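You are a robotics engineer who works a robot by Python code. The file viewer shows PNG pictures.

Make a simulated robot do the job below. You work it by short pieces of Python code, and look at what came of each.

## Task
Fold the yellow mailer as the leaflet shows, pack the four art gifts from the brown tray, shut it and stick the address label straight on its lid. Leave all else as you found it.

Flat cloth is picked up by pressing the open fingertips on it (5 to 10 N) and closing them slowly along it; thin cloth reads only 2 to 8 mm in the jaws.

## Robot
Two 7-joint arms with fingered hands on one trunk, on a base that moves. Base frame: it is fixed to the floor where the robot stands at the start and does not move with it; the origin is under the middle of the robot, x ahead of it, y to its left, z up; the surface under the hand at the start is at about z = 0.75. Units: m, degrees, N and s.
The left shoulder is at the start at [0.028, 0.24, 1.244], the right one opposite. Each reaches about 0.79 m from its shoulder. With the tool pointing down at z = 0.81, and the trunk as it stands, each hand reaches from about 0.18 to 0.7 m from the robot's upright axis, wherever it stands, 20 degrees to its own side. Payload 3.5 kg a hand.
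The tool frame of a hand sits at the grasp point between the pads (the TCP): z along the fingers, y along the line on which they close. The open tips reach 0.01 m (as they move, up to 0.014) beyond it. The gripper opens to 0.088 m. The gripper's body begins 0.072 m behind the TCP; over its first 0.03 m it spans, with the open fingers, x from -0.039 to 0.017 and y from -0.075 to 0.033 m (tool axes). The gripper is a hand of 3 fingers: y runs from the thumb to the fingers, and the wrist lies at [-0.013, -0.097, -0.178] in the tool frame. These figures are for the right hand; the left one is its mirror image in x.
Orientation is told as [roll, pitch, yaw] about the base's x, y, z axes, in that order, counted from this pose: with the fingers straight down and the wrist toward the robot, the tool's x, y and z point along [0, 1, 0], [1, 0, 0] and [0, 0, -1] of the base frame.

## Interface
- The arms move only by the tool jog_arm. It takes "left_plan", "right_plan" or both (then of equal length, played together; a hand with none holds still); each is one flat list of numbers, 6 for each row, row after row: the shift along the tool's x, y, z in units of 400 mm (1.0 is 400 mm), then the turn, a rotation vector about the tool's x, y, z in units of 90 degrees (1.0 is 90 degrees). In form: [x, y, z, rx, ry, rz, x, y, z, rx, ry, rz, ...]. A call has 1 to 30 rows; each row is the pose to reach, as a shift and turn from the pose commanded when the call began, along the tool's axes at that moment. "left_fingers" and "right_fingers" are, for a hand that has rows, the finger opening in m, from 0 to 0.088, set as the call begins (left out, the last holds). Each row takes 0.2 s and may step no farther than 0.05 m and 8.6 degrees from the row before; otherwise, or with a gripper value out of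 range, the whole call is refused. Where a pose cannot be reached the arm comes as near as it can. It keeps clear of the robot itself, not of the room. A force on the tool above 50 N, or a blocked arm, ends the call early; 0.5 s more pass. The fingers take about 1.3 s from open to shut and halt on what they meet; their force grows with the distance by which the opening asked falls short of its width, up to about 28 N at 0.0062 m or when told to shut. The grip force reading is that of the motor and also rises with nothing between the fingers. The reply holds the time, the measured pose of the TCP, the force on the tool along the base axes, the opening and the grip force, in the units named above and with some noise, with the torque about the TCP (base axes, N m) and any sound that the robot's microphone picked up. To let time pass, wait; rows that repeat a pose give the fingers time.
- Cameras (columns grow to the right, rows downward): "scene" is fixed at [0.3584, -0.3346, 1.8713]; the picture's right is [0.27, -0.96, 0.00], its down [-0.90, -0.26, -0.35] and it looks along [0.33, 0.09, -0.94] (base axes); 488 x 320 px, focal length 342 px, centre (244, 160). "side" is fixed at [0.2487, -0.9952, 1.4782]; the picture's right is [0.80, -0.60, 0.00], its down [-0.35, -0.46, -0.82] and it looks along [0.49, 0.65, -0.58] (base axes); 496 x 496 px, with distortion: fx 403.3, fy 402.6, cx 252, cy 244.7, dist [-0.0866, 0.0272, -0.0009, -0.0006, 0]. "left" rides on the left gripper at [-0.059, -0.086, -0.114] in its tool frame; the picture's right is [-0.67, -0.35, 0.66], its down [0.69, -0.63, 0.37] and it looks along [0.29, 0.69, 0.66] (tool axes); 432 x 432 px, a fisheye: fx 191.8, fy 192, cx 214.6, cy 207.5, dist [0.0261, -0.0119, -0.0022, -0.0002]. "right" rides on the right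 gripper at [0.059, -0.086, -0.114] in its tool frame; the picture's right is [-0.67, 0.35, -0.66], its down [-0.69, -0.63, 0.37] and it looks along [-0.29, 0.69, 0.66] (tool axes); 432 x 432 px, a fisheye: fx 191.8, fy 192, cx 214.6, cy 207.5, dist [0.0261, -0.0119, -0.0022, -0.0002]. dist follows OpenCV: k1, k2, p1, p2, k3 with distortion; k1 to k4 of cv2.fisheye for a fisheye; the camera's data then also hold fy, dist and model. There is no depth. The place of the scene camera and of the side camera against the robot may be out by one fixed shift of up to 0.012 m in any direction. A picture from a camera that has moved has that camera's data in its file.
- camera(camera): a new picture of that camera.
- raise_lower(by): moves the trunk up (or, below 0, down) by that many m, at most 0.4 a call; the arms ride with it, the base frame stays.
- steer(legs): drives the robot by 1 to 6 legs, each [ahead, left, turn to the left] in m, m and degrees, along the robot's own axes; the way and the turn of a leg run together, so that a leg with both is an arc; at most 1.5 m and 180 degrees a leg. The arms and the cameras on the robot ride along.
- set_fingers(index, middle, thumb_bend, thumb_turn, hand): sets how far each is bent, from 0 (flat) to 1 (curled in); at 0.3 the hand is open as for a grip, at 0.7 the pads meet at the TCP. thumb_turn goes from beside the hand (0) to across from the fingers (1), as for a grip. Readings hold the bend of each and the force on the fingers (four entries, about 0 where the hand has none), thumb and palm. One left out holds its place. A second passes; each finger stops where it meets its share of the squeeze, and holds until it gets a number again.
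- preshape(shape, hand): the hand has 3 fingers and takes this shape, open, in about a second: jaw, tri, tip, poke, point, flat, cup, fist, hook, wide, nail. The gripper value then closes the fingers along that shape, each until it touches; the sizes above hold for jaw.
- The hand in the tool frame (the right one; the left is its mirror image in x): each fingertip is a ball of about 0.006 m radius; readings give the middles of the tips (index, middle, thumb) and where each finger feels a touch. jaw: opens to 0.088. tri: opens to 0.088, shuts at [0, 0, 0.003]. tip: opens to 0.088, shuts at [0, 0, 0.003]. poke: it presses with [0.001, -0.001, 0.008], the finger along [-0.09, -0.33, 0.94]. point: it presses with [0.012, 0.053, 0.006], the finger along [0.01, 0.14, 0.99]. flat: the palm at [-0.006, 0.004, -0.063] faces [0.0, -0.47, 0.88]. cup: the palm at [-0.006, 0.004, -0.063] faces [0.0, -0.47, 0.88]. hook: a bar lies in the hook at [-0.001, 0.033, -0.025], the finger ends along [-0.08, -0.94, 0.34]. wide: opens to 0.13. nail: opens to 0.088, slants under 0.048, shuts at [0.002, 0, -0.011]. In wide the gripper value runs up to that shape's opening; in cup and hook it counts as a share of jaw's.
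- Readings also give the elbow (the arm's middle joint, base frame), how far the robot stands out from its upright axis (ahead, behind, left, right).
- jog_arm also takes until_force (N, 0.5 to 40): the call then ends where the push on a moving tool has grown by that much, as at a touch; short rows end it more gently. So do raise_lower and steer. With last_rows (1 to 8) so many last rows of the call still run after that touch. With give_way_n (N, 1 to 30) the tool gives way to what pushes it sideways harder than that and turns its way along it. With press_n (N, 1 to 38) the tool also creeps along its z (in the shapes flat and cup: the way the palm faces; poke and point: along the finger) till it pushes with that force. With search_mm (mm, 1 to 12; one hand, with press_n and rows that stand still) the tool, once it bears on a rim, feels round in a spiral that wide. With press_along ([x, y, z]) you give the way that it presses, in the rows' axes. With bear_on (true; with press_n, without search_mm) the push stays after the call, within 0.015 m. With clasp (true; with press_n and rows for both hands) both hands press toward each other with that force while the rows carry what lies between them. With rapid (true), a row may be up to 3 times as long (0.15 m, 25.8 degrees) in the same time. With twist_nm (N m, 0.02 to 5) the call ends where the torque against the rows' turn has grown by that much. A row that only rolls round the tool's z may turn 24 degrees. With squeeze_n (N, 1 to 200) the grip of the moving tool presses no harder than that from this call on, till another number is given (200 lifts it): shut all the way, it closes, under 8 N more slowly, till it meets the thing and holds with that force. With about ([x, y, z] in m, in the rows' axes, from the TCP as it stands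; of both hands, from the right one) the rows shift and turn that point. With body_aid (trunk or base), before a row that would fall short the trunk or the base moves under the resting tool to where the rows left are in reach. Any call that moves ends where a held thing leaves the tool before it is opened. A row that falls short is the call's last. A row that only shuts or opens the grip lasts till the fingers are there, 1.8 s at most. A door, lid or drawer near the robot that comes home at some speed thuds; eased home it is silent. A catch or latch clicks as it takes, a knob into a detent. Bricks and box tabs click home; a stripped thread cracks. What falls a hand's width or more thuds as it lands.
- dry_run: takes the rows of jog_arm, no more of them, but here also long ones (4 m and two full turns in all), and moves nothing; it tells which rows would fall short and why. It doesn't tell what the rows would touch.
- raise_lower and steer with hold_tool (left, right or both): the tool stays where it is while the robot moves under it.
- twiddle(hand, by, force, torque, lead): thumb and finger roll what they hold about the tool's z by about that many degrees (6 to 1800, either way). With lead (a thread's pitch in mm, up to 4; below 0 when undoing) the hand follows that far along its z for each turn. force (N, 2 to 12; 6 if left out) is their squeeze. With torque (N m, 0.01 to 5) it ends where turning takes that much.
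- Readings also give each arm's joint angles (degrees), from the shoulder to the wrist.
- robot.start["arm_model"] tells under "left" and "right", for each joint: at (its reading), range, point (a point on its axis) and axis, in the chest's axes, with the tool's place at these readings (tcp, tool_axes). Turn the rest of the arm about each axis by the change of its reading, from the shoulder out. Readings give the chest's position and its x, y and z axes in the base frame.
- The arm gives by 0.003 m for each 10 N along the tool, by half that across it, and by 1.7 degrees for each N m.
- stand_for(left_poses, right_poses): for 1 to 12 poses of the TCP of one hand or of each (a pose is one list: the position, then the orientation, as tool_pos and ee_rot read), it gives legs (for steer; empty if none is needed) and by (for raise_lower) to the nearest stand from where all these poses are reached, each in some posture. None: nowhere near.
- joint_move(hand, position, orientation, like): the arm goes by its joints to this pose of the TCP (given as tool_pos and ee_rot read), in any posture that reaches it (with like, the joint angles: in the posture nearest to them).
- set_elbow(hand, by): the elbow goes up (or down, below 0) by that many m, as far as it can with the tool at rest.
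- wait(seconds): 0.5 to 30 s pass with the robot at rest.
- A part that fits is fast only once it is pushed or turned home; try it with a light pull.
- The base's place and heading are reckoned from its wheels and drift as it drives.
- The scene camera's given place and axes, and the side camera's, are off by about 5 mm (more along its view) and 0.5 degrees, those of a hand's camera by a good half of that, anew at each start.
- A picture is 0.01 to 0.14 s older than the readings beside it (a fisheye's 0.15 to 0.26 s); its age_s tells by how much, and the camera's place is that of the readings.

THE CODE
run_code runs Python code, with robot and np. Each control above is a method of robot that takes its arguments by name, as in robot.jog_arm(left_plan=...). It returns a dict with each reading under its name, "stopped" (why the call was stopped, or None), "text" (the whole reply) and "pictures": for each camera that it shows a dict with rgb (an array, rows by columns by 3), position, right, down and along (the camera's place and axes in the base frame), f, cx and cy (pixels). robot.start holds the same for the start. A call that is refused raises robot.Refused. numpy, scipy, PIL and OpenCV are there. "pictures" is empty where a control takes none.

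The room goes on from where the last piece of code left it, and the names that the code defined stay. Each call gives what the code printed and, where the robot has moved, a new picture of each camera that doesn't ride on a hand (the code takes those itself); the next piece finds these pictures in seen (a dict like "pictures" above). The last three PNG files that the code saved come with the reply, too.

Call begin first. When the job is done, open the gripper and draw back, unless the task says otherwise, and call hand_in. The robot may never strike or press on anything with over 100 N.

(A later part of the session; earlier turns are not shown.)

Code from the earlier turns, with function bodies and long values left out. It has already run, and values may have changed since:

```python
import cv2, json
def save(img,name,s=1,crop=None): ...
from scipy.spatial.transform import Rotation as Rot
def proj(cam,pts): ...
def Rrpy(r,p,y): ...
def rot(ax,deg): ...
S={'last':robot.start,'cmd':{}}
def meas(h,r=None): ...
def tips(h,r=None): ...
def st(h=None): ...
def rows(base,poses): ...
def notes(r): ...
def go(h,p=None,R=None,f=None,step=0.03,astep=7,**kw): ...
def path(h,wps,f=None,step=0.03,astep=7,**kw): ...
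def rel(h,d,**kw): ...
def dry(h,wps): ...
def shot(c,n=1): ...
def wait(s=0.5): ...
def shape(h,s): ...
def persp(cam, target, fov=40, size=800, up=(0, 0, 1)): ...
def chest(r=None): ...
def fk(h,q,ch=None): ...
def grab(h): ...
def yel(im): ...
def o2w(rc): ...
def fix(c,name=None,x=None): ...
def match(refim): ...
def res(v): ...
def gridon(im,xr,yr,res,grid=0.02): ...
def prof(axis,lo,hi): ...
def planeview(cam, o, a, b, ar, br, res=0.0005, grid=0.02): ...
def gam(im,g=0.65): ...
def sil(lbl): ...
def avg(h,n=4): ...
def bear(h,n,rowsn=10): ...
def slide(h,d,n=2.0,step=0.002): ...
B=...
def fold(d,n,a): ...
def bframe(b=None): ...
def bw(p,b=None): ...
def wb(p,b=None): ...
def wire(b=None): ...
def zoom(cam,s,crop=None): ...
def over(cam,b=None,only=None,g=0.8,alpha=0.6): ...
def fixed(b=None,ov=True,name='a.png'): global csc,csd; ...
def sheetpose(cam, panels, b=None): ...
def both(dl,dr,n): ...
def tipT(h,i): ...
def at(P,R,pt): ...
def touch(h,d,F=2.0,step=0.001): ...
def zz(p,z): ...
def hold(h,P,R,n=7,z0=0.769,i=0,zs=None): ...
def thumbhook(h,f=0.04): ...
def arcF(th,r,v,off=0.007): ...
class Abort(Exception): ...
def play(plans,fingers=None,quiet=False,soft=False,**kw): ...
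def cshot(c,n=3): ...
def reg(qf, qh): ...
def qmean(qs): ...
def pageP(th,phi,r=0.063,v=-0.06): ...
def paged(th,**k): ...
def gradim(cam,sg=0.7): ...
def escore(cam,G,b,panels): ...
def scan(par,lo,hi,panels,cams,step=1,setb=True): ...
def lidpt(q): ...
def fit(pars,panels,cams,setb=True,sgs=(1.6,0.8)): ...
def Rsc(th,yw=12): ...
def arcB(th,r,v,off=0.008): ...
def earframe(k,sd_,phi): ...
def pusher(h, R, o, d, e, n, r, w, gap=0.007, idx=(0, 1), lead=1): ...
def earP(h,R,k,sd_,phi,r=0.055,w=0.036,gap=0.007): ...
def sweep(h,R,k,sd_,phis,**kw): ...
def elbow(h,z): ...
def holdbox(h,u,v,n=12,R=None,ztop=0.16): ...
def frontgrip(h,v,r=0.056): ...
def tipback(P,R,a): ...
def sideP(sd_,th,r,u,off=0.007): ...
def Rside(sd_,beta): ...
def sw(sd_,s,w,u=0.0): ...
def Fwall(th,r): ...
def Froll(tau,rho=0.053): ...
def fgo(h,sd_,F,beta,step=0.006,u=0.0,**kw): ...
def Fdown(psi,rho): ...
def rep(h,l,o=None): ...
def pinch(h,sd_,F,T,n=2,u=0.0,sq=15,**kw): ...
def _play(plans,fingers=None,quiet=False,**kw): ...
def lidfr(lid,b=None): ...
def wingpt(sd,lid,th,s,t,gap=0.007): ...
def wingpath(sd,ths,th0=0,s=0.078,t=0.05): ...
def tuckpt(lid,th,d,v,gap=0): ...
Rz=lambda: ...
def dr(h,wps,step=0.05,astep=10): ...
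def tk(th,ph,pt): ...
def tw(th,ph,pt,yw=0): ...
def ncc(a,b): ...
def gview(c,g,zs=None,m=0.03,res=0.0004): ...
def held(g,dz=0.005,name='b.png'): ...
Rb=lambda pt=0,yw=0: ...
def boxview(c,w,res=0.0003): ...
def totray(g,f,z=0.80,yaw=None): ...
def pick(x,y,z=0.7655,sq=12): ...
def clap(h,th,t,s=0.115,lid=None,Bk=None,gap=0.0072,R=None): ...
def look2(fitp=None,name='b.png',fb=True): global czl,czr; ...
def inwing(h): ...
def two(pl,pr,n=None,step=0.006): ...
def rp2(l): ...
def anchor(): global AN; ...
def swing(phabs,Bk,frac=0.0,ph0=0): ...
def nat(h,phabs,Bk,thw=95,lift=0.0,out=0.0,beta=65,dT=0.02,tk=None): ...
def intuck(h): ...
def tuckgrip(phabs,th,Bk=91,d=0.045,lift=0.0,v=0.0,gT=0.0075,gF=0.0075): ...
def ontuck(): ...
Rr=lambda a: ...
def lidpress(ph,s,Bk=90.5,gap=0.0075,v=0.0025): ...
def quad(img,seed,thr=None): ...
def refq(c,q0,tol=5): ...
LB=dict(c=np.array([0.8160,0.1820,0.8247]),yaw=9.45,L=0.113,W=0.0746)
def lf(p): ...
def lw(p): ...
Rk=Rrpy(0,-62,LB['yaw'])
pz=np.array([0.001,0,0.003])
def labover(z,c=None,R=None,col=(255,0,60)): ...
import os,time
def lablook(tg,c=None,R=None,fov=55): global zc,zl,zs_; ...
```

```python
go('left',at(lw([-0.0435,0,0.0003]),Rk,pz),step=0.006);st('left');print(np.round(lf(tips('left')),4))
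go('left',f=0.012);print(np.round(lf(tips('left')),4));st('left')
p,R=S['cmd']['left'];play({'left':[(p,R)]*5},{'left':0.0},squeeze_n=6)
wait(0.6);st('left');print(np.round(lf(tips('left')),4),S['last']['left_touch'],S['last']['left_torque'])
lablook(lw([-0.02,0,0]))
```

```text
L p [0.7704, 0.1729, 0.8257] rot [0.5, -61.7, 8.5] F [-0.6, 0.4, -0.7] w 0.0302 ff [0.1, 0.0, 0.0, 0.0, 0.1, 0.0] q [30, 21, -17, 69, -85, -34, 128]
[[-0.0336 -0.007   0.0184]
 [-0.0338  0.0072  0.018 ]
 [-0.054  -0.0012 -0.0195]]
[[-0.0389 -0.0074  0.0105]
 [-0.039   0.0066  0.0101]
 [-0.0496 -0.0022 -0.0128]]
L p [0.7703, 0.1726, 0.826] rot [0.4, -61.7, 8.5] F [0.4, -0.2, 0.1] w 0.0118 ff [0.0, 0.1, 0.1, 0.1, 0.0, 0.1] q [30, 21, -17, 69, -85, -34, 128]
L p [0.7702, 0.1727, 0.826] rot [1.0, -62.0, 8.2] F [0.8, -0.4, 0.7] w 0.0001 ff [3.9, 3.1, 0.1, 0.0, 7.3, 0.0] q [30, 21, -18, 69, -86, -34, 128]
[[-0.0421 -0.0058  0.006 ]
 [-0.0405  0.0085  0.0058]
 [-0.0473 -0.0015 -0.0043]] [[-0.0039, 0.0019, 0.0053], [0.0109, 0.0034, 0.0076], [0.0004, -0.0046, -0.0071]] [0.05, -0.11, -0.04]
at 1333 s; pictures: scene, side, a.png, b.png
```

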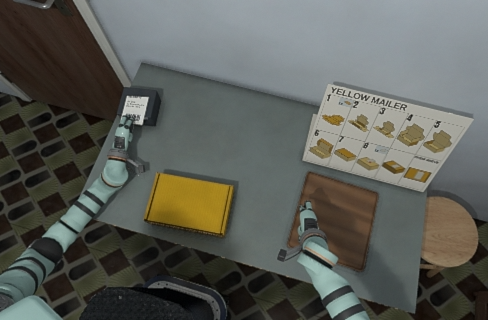

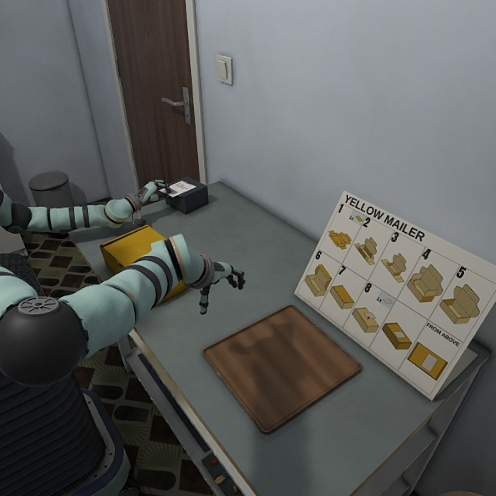

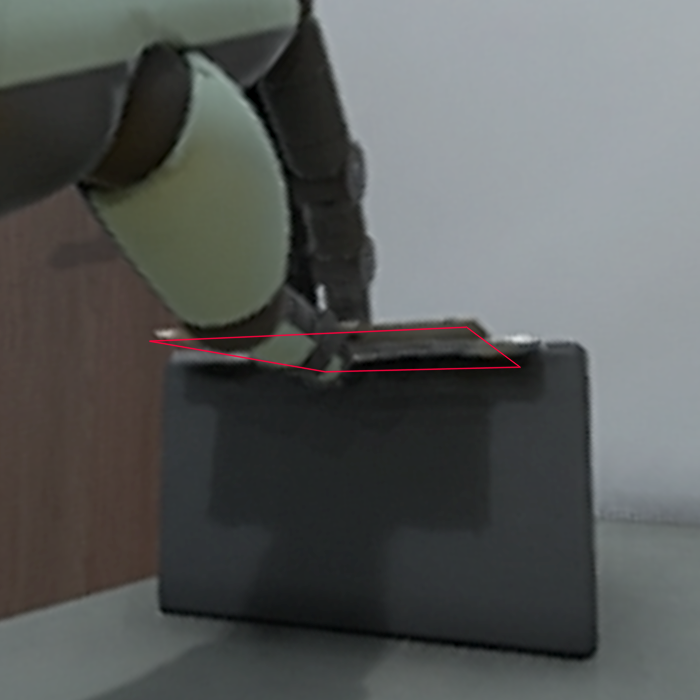

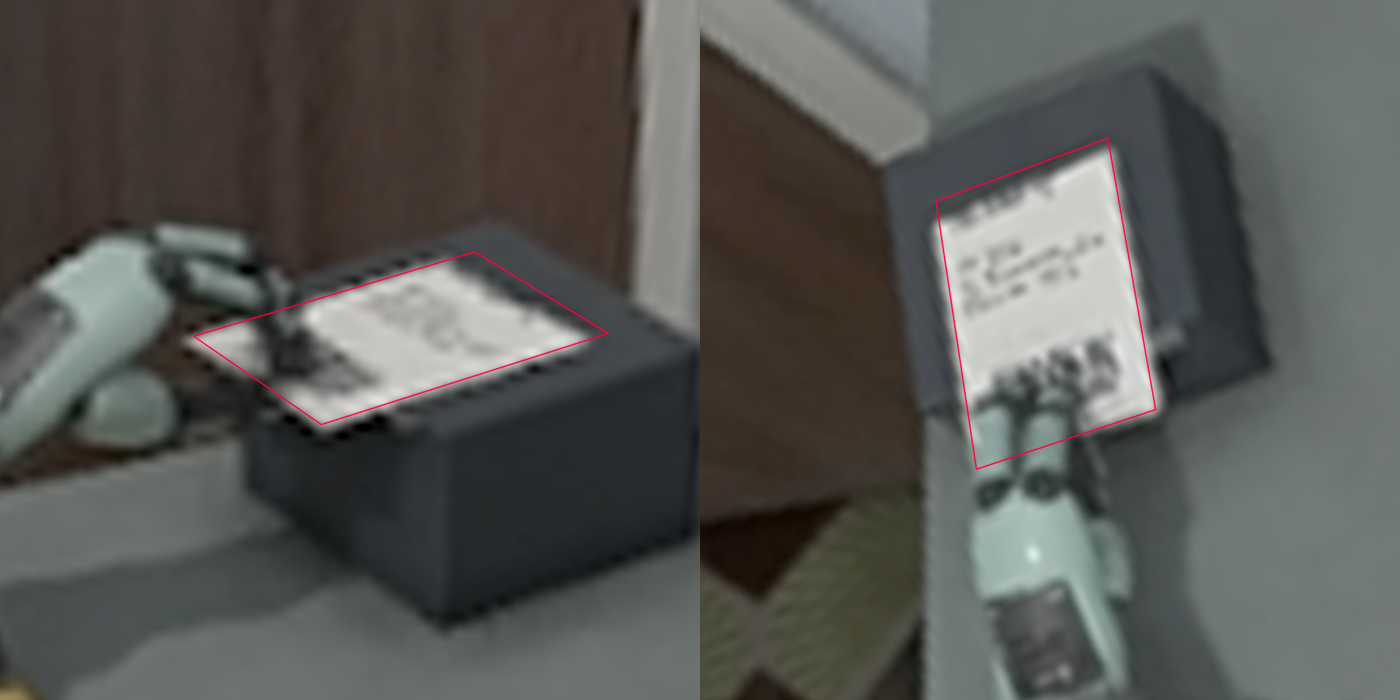

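```python
for hz in [0.004,0.008,0.014,0.022,0.032]:
    dx=0.1-np.sqrt(0.01-hz*hz)
    go('left',at(lw([-0.0435+dx,0,0.0003+hz]),Rk,pz),step=0.003);r=S['last'];print(hz,r['left_finger forces'],r['left_force'],r['left_torque'],r.get('heard'))
    if np.linalg.norm(r['left_force'])>8: raise Abort('F')
wait(0.5);lablook(lw([-0.0,0,0.015]),fov=65)
```

```text
0.004 [4.3, 2.6, 0.1, 0.0, 6.1, 0.1] [-1.3, 0.1, 1.4] [0.01, -0.1, -0.02] None
0.008 [4.2, 2.3, 0.0, 0.0, 5.7, 0.1] [0.1, -0.3, 0.9] [0.0, -0.09, -0.01] None
0.014 [3.7, 2.0, 0.1, 0.0, 5.0, 0.1] [-0.2, -0.5, 1.3] [-0.01, -0.08, -0.02] None
0.022 [2.8, 1.5, 0.0, 0.0, 4.2, 0.0] [-0.2, 0.2, 0.9] [0.01, -0.01, -0.02] None
0.032 [3.5, 1.6, 0.1, 0.0, 5.0, 0.1] [-0.6, 0.1, 0.1] [-0.02, 0.0, 0.01] None
at 1338 s; pictures: scene, side, a.png, b.png
```

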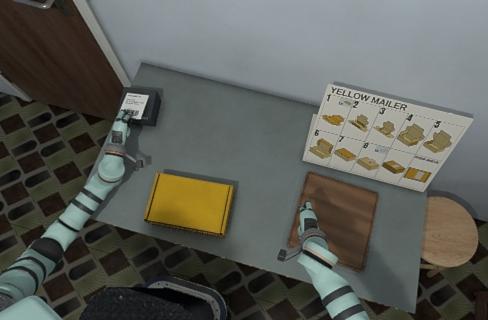

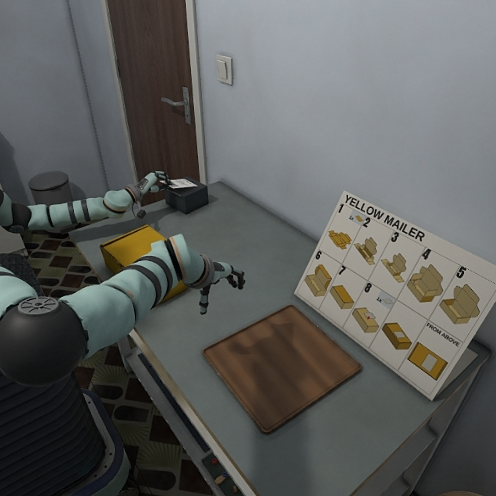

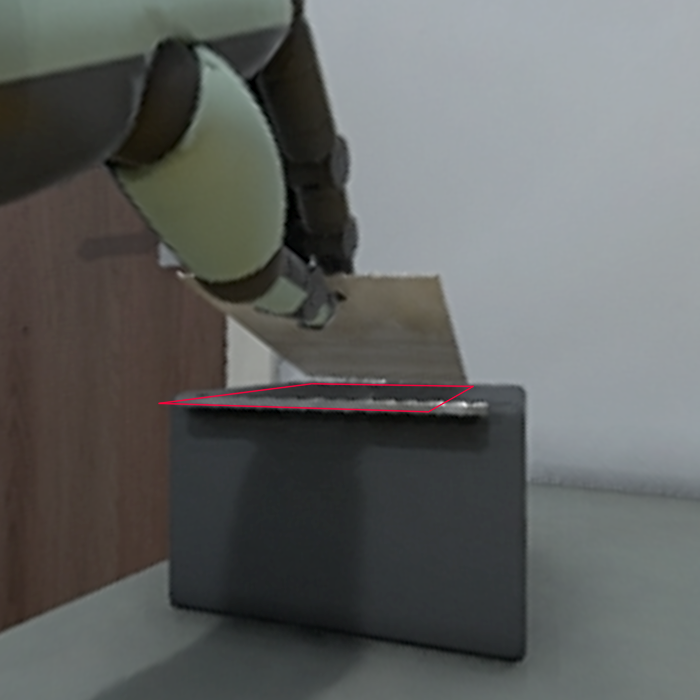

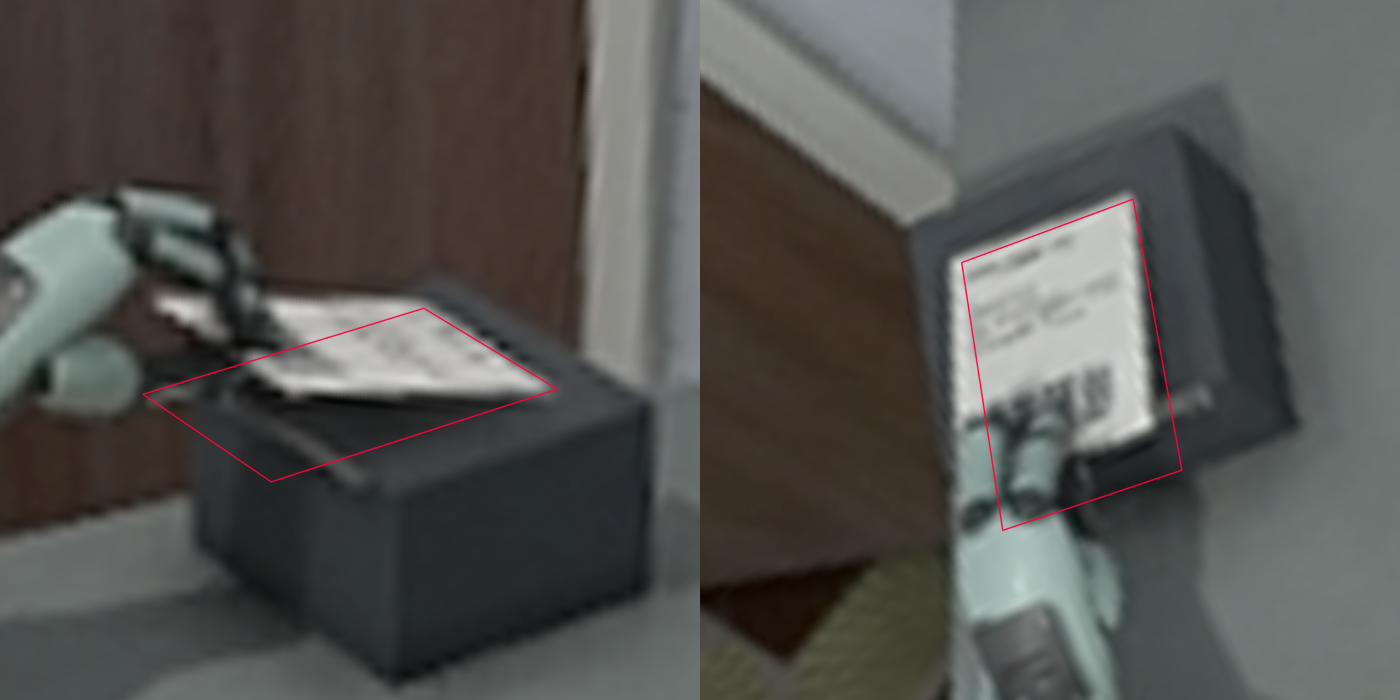

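```python
for hz,dx in [(0.042,0.006),(0.055,0.004),(0.07,-0.005),(0.085,-0.02)]:
    go('left',at(lw([-0.0435+dx,0,0.0003+hz]),Rk,pz),step=0.004);r=S['last'];print(hz,r['left_finger forces'],r['left_force'],r['left_torque'],r.get('heard'))
wait(0.5)
p,R=meas('left');lablook(p+R@np.array([0,0.005,0.04]),fov=65);st('left')
```

```text
0.042 [3.3, 1.7, 0.1, 0.0, 5.0, 0.0] [0.3, 0.1, -0.2] [0.01, 0.03, -0.01] None
0.055 [3.2, 1.7, 0.0, 0.0, 5.0, 0.0] [-0.5, 0.0, 0.7] [-0.01, 0.01, -0.02] None
0.07 [3.3, 1.8, 0.0, 0.0, 5.1, 0.0] [0.1, -0.6, 0.3] [-0.01, -0.02, -0.02] None
0.085 [3.3, 1.8, 0.1, 0.1, 4.9, 0.0] [0.4, -0.1, -0.5] [-0.01, 0.0, 0.0] None
L p [0.7511, 0.1703, 0.911] rot [0.8, -61.8, 8.4] F [0.1, 0.3, -0.3] w 0.0001 ff [3.4, 1.8, 0.0, 0.0, 4.9, 0.0] q [26, 23, -12, 90, -52, -33, 90]
at 1344 s; pictures: scene, side, a.png, b.png
```

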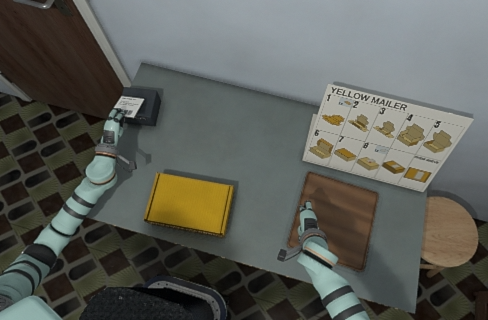

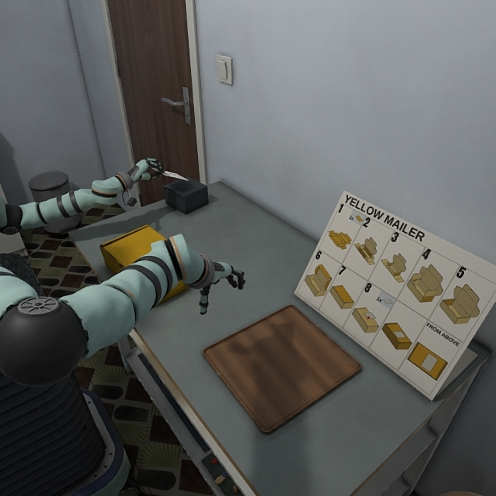

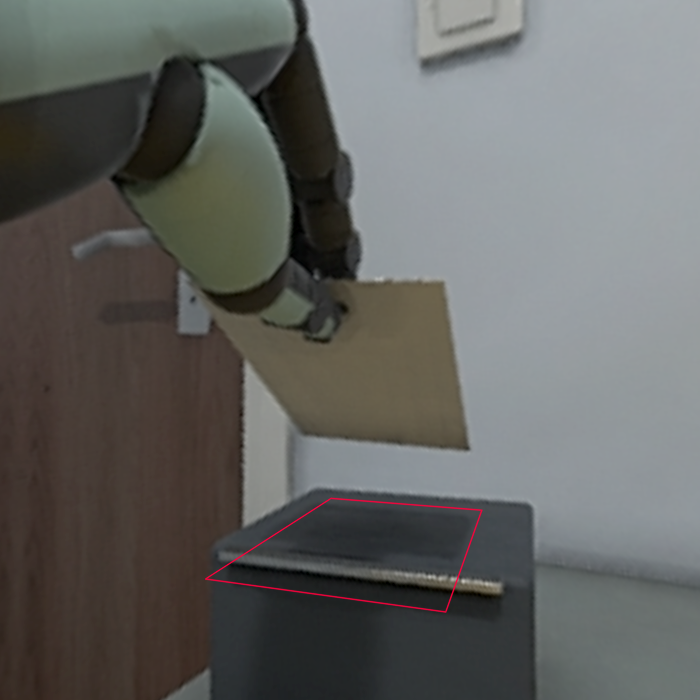

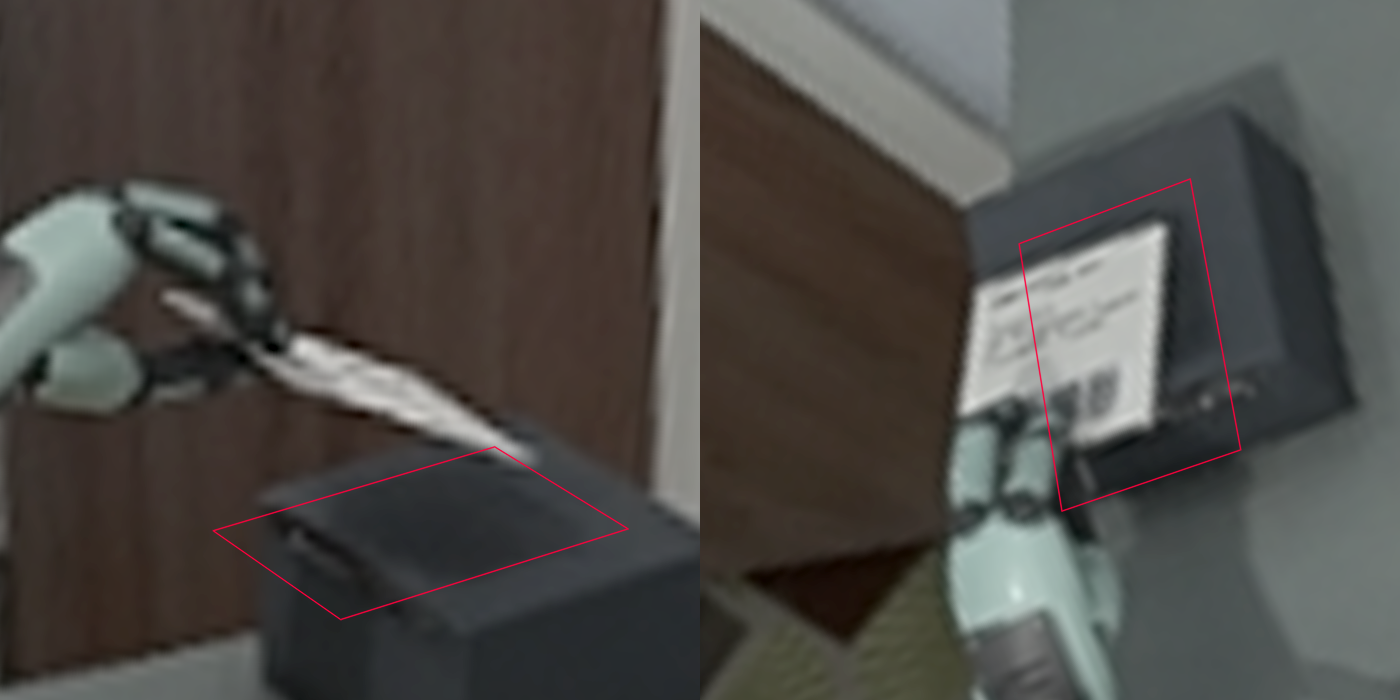

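```python
wps=[(bw([0.06,0.15,0.175]),Rb(-62)),(bw([-0.03,-0.018,0.165]),Rb(-62))]
dr('left',wps);path('left',wps,step=0.02);st('left');print(S['last']['left_elbow'])
p,R=S['cmd']['right'];play({'right':[(p,R)]*3},{'right':0.003})
wps=[(bw([0.0,-0.25,0.16]),Rrpy(0,-10,55)),(bw([0.075,-0.13,0.16]),Rrpy(0,-10,75))]
dr('right',wps);path('right',wps);wait(0.8);st()
def lviews(tg=None):
    global VL,VR,VS,VD
    tg=bw([0.0,-0.018,0.10]) if tg is None else tg
    VL=persp(cshot('left',4),tg,85,900);VR=persp(cshot('right',4),tg,75,900);VS=persp(cshot('scene',6),tg,18,900,up=(1,0,0));VD=persp(cshot('side',6),tg,17,900)
lviews()
save(np.hstack([gam(VL['rgb'],.8),gam(VR['rgb'],.8)]),'a.png');save(np.hstack([gam(VS['rgb'],.8),gam(VD['rgb'],.8)]),'b.png')
```

```text
8 every row is in reach
L p [0.5342, -0.1262, 0.9156] rot [0.7, -61.7, 4.9] F [0.3, 0.1, 1.3] w 0.0001 ff [3.2, 1.7, 0.0, 0.0, 4.7, 0.1] q [14, -1, -54, 108, -65, -75, 91]
[0.1857, 0.1043, 0.8345]
8 every row is in reach
L p [0.5344, -0.1261, 0.9155] rot [0.7, -61.8, 4.8] F [0.0, -0.5, -0.8] w 0.0001 ff [3.0, 1.8, 0.1, 0.1, 5.1, 0.0] q [14, -1, -54, 107, -65, -75, 92]
R p [0.6534, -0.228, 0.9118] rot [0.3, -10.0, 75.1] F [0.4, 0.6, -0.5] w 0.0222 ff [0.1, 0.1, 0.1, 0.0, 0.1, 0.0] q [66, 53, -55, 84, 124, -62, -28]
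at 1362 s; pictures: scene, side, a.png, b.png
```

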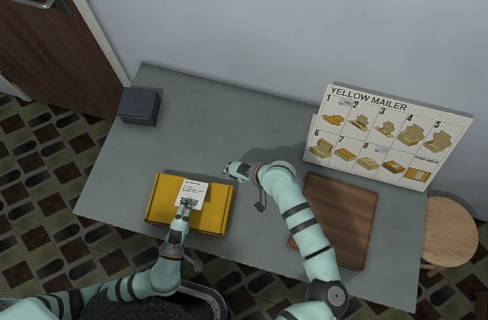

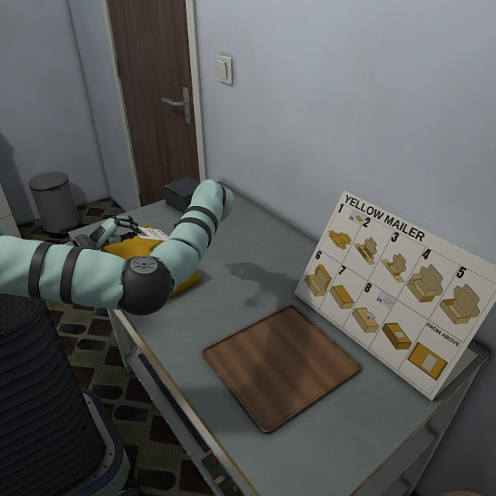

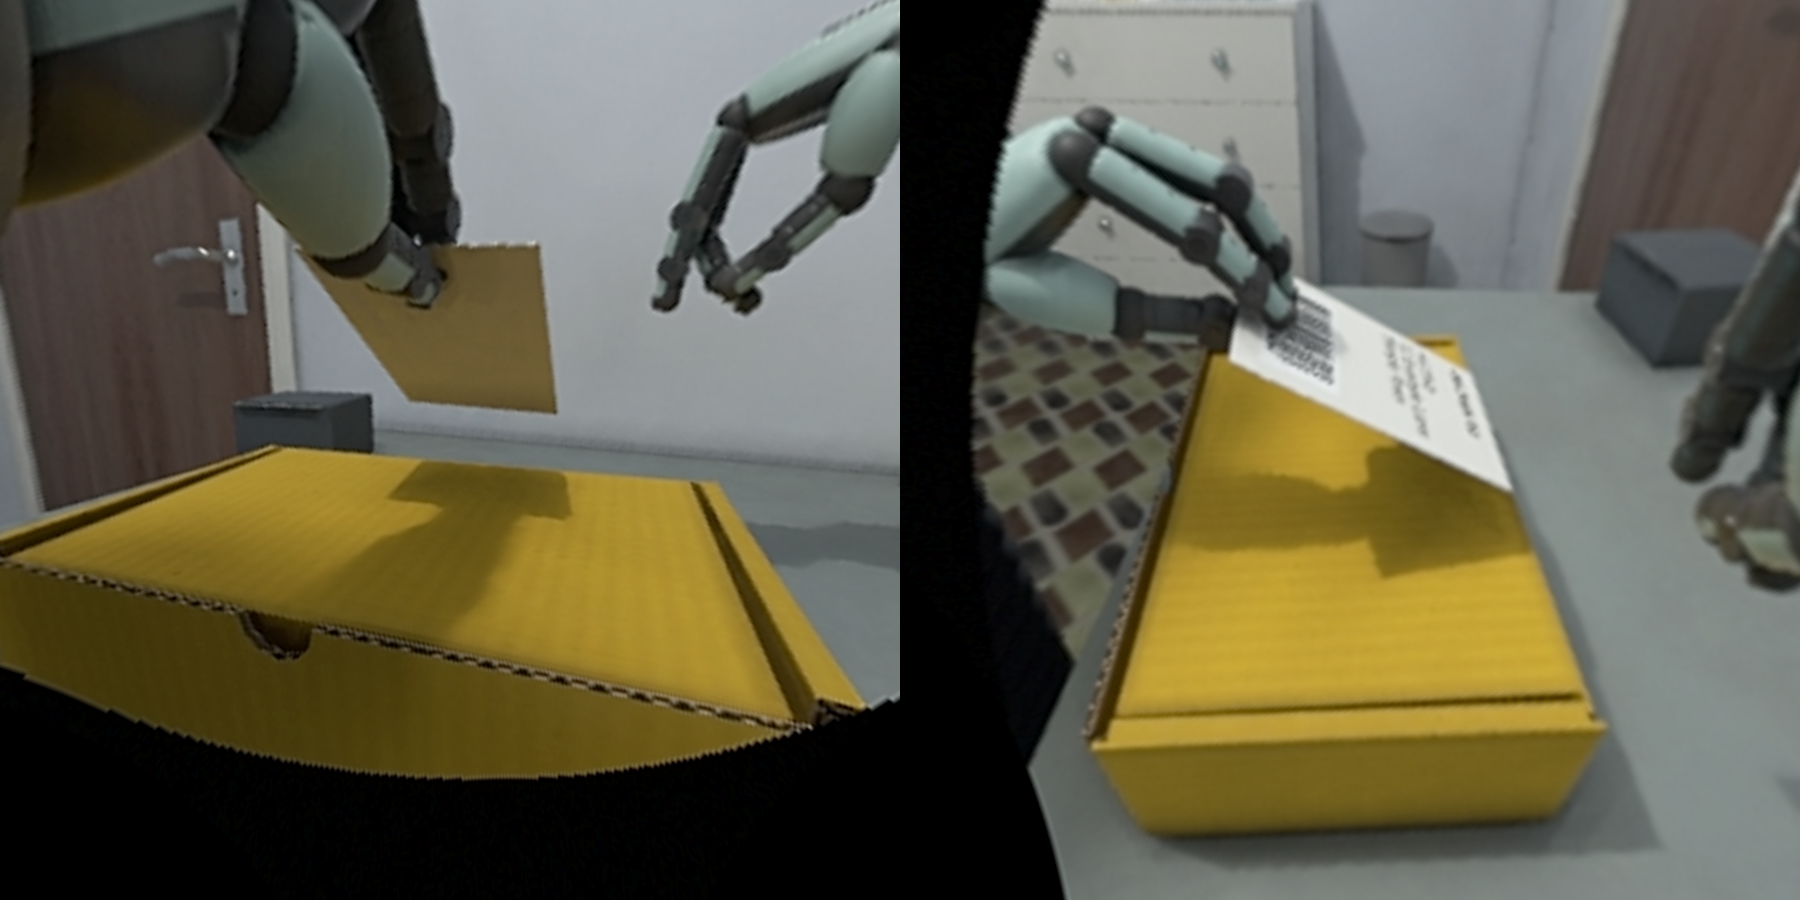

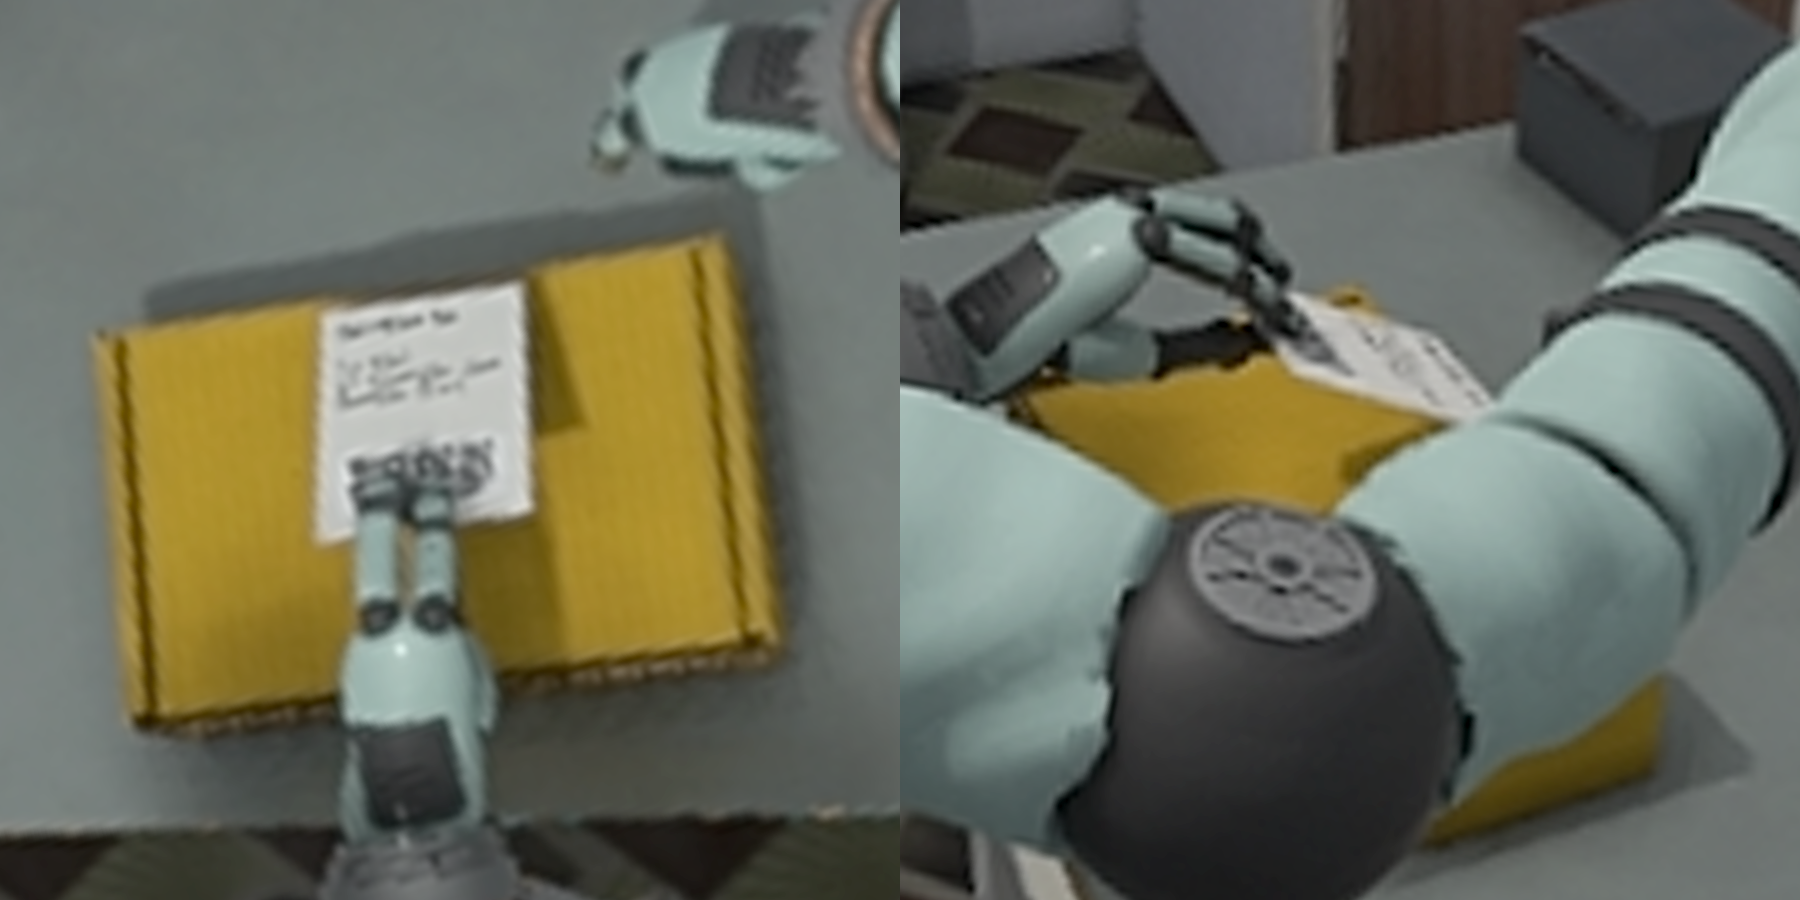

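```python
from scipy.optimize import least_squares
LB['L']=0.114;LB['W']=0.075
CN=np.array([[-1,1,0],[-1,-1,0],[1,-1,0],[1,1,0]])*[LB['L']/2,LB['W']/2,0]   # NL NR FR FL
def fitlab(obs,x0):
    def res(x):
        P=bw(x[:3]+CN@Rot.from_euler('xyz',x[3:],degrees=True).as_matrix().T);o=[]
        for cam,j,uv in obs:
            d=np.linalg.norm(P[j]-cam['position']);o+=list((proj(cam,P[j][None])[0]-uv)*d/cam['f']*1000)
        return np.array(o)
    s=least_squares(res,x0,x_scale=[.001]*3+[1]*3);print('label u,v,w',np.round(s.x[:3],4),'roll,pitch,yaw',np.round(s.x[3:],2),'res mm',np.round(np.abs(s.fun).max(),2),np.round(np.sqrt((s.fun**2).mean()),2));return s.x
B.update(Bk=92,lid=89,tuck=88,wL=90,wR=90,F=87)
for cams in ([VS],[VR],[VL],[VS,VR,VL]): fit(['x','y','yaw'],['pL','pR','lid'],cams,setb=False)
fit(['x','y','yaw'],['pL','pR','lid'],[VS,VR,VL])
oS=[(VS,0,(316,542)),(VS,1,(536,513)),(VS,2,(525,281)),(VS,3,(323,312))];oL=[(VL,1,(539,244)),(VL,2,(557,413)),(VL,3,(410,400))];oR=[(VR,1,(328,359)),(VR,2,(614,494)),(VR,3,(572,376))]
x0=np.array([0.01,-0.018,0.145,0,30,0])
XL=fitlab(oS+oL+oR,x0);fitlab(oS+oR,x0);fitlab(oS+oL,x0);fitlab(oL+oR,x0)
def lover(z,x):
    im=over(z,only=['pL','pR','lid','F']);P=bw(x[:3]+CN@Rot.from_euler('xyz',x[3:],degrees=True).as_matrix().T)
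    cv2.polylines(im,[np.round(proj(z,P)*16).astype(np.int32)],True,(0,90,255),1,cv2.LINE_AA,4);return im
save(np.hstack([lover(VL,XL),lover(VR,XL)]),'a.png');save(lover(VS,XL),'b.png')
print(np.round(wb(tips('left')),4))
```

```text
fit {'x': 0.5573, 'y': -0.1078, 'yaw': 6.2}
fit {'x': 0.5595, 'y': -0.1069, 'yaw': 6.0}
fit {'x': 0.5649, 'y': -0.1073, 'yaw': 6.0}
fit {'x': 0.5593, 'y': -0.1073, 'yaw': 5.8}
fit {'x': 0.5593, 'y': -0.1073, 'yaw': 5.8}
label u,v,w [ 0.0138 -0.0162  0.1377] roll,pitch,yaw [ 2.66 31.11  2.05] res mm 2.5 0.99
label u,v,w [ 0.0137 -0.017   0.1381] roll,pitch,yaw [ 2.62 31.4   2.14] res mm 1.86 1.02
label u,v,w [ 0.013  -0.0163  0.1379] roll,pitch,yaw [ 3.21 30.72  2.18] res mm 2.12 0.89
label u,v,w [ 0.0149 -0.0154  0.1377] roll,pitch,yaw [ 2.75 31.61  1.82] res mm 1.12 0.53
[[-0.023  -0.0218  0.166 ]
 [-0.0215 -0.0069  0.1664]
 [-0.0256 -0.0165  0.1591]]
at 1362 s; pictures: a.png, b.png
```

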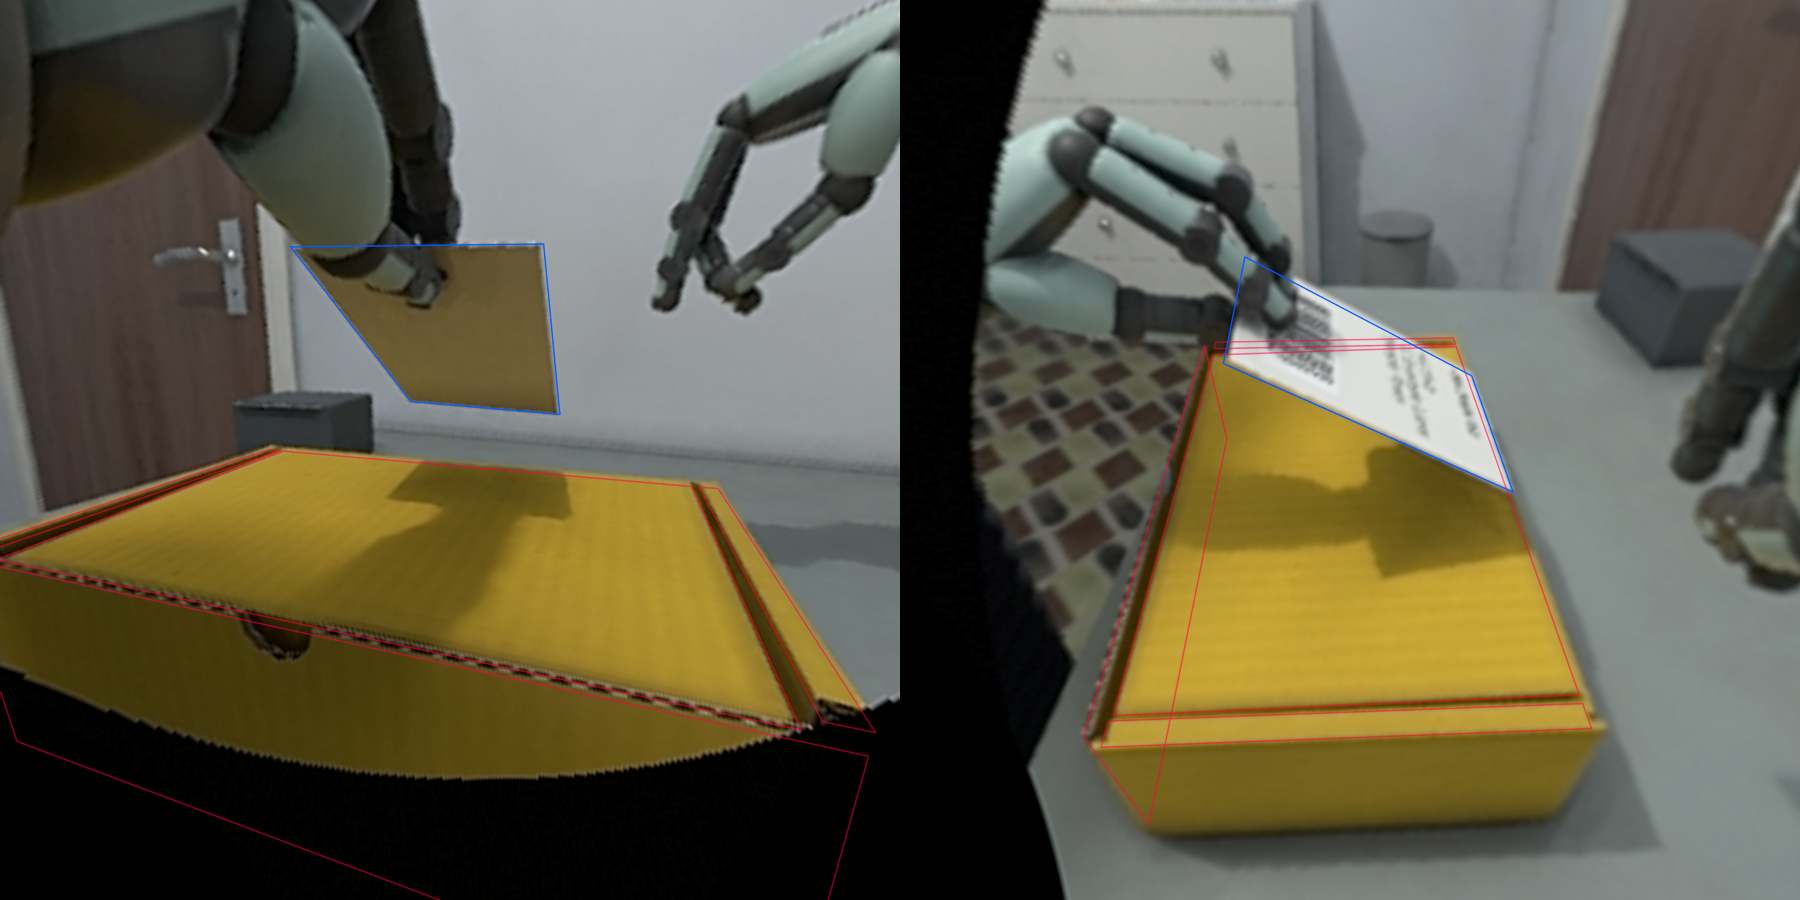

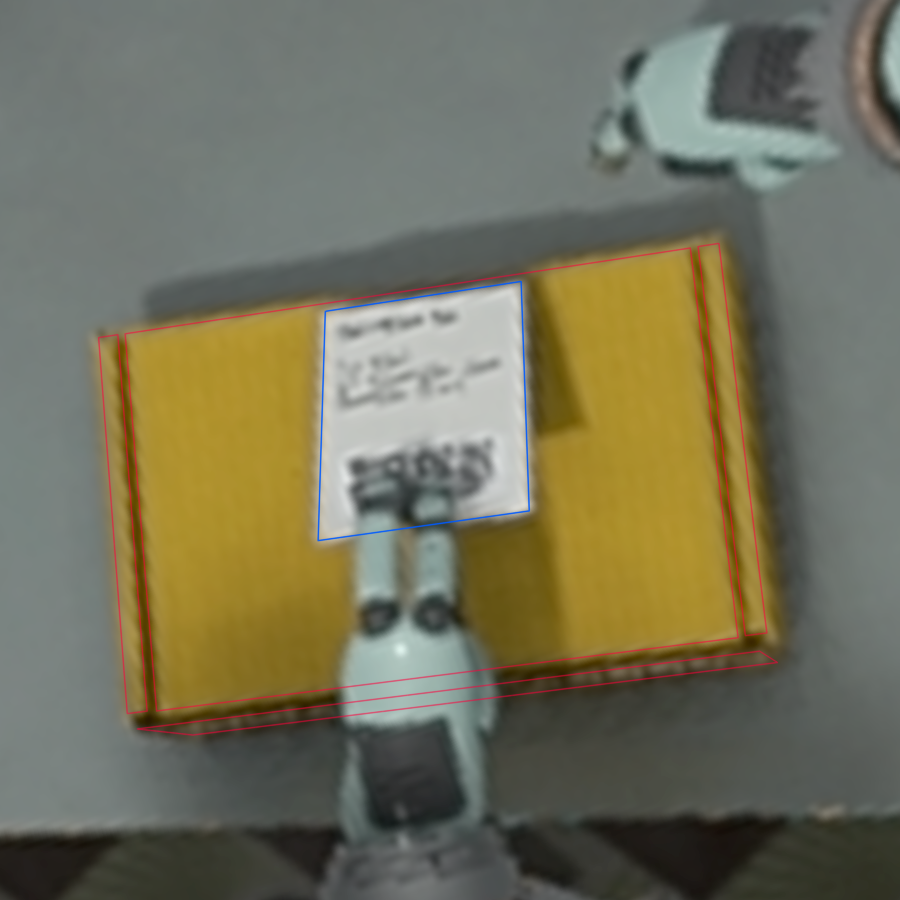

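```python
o_,M_=bframe();pc,Rc=S['cmd']['left']
Rlab=M_@Rot.from_euler('xyz',XL[3:],degrees=True).as_matrix();Plab=bw(XL[:3])
TLab=(Rc.T@(Plab-pc),Rc.T@Rlab)
B['yaw']=6.05
def labpose(u,v,w,pitch,roll=0,yaw=0):   # far edge middle at u,v,w
    Rw=bframe()[1]@Rot.from_euler('xyz',[roll,pitch,yaw],degrees=True).as_matrix();c=bw([u,v,w])-Rw@np.array([LB['L']/2,0,0])
    R=Rw@TLab[1].T;return (c-R@TLab[0],R)
go('right',bw([0.075,-0.17,0.17]))
shape('right','flat');shape('right','poke');wait(0.6);print(S['last']['right_fingertips'])
go('left',*labpose(0.057,-0.018,0.086,29),step=0.008,astep=2)
go('right',bw([0.07,-0.11,0.15]));wait(0.8);st()
lviews(bw([0,-0.018,0.09]))
Rw=Rot.from_euler('xyz',[0,29,0],degrees=True).as_matrix();XP=np.r_[np.array([0.057,-0.018,0.086])-Rw@[LB['L']/2,0,0],0,29,0]
save(np.hstack([lover(VL,XP),lover(VR,XP)]),'a.png');save(lover(VS,XP),'b.png')
```

```text
[[0.0015, -0.0009, 0.0021], [-0.0083, -0.0022, -0.039], [0.0058, -0.0027, -0.034]]
L p [0.5256, -0.1272, 0.8901] rot [-4.4, -64.0, 8.9] F [1.0, 0.6, -0.6] w 0.0001 ff [3.1, 2.0, 0.0, 0.0, 5.1, 0.0] q [12, 0, -56, 103, -72, -75, 102]
R p [0.6412, -0.2088, 0.9025] rot [0.3, -10.0, 75.1] F [-0.5, 0.3, -0.6] w 0.0 ff [0.0, 0.1, 0.0, 0.0, 0.1, 0.0] q [67, 53, -57, 87, 120, -59, -25]
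at 1370 s; pictures: scene, side, a.png, b.png
```

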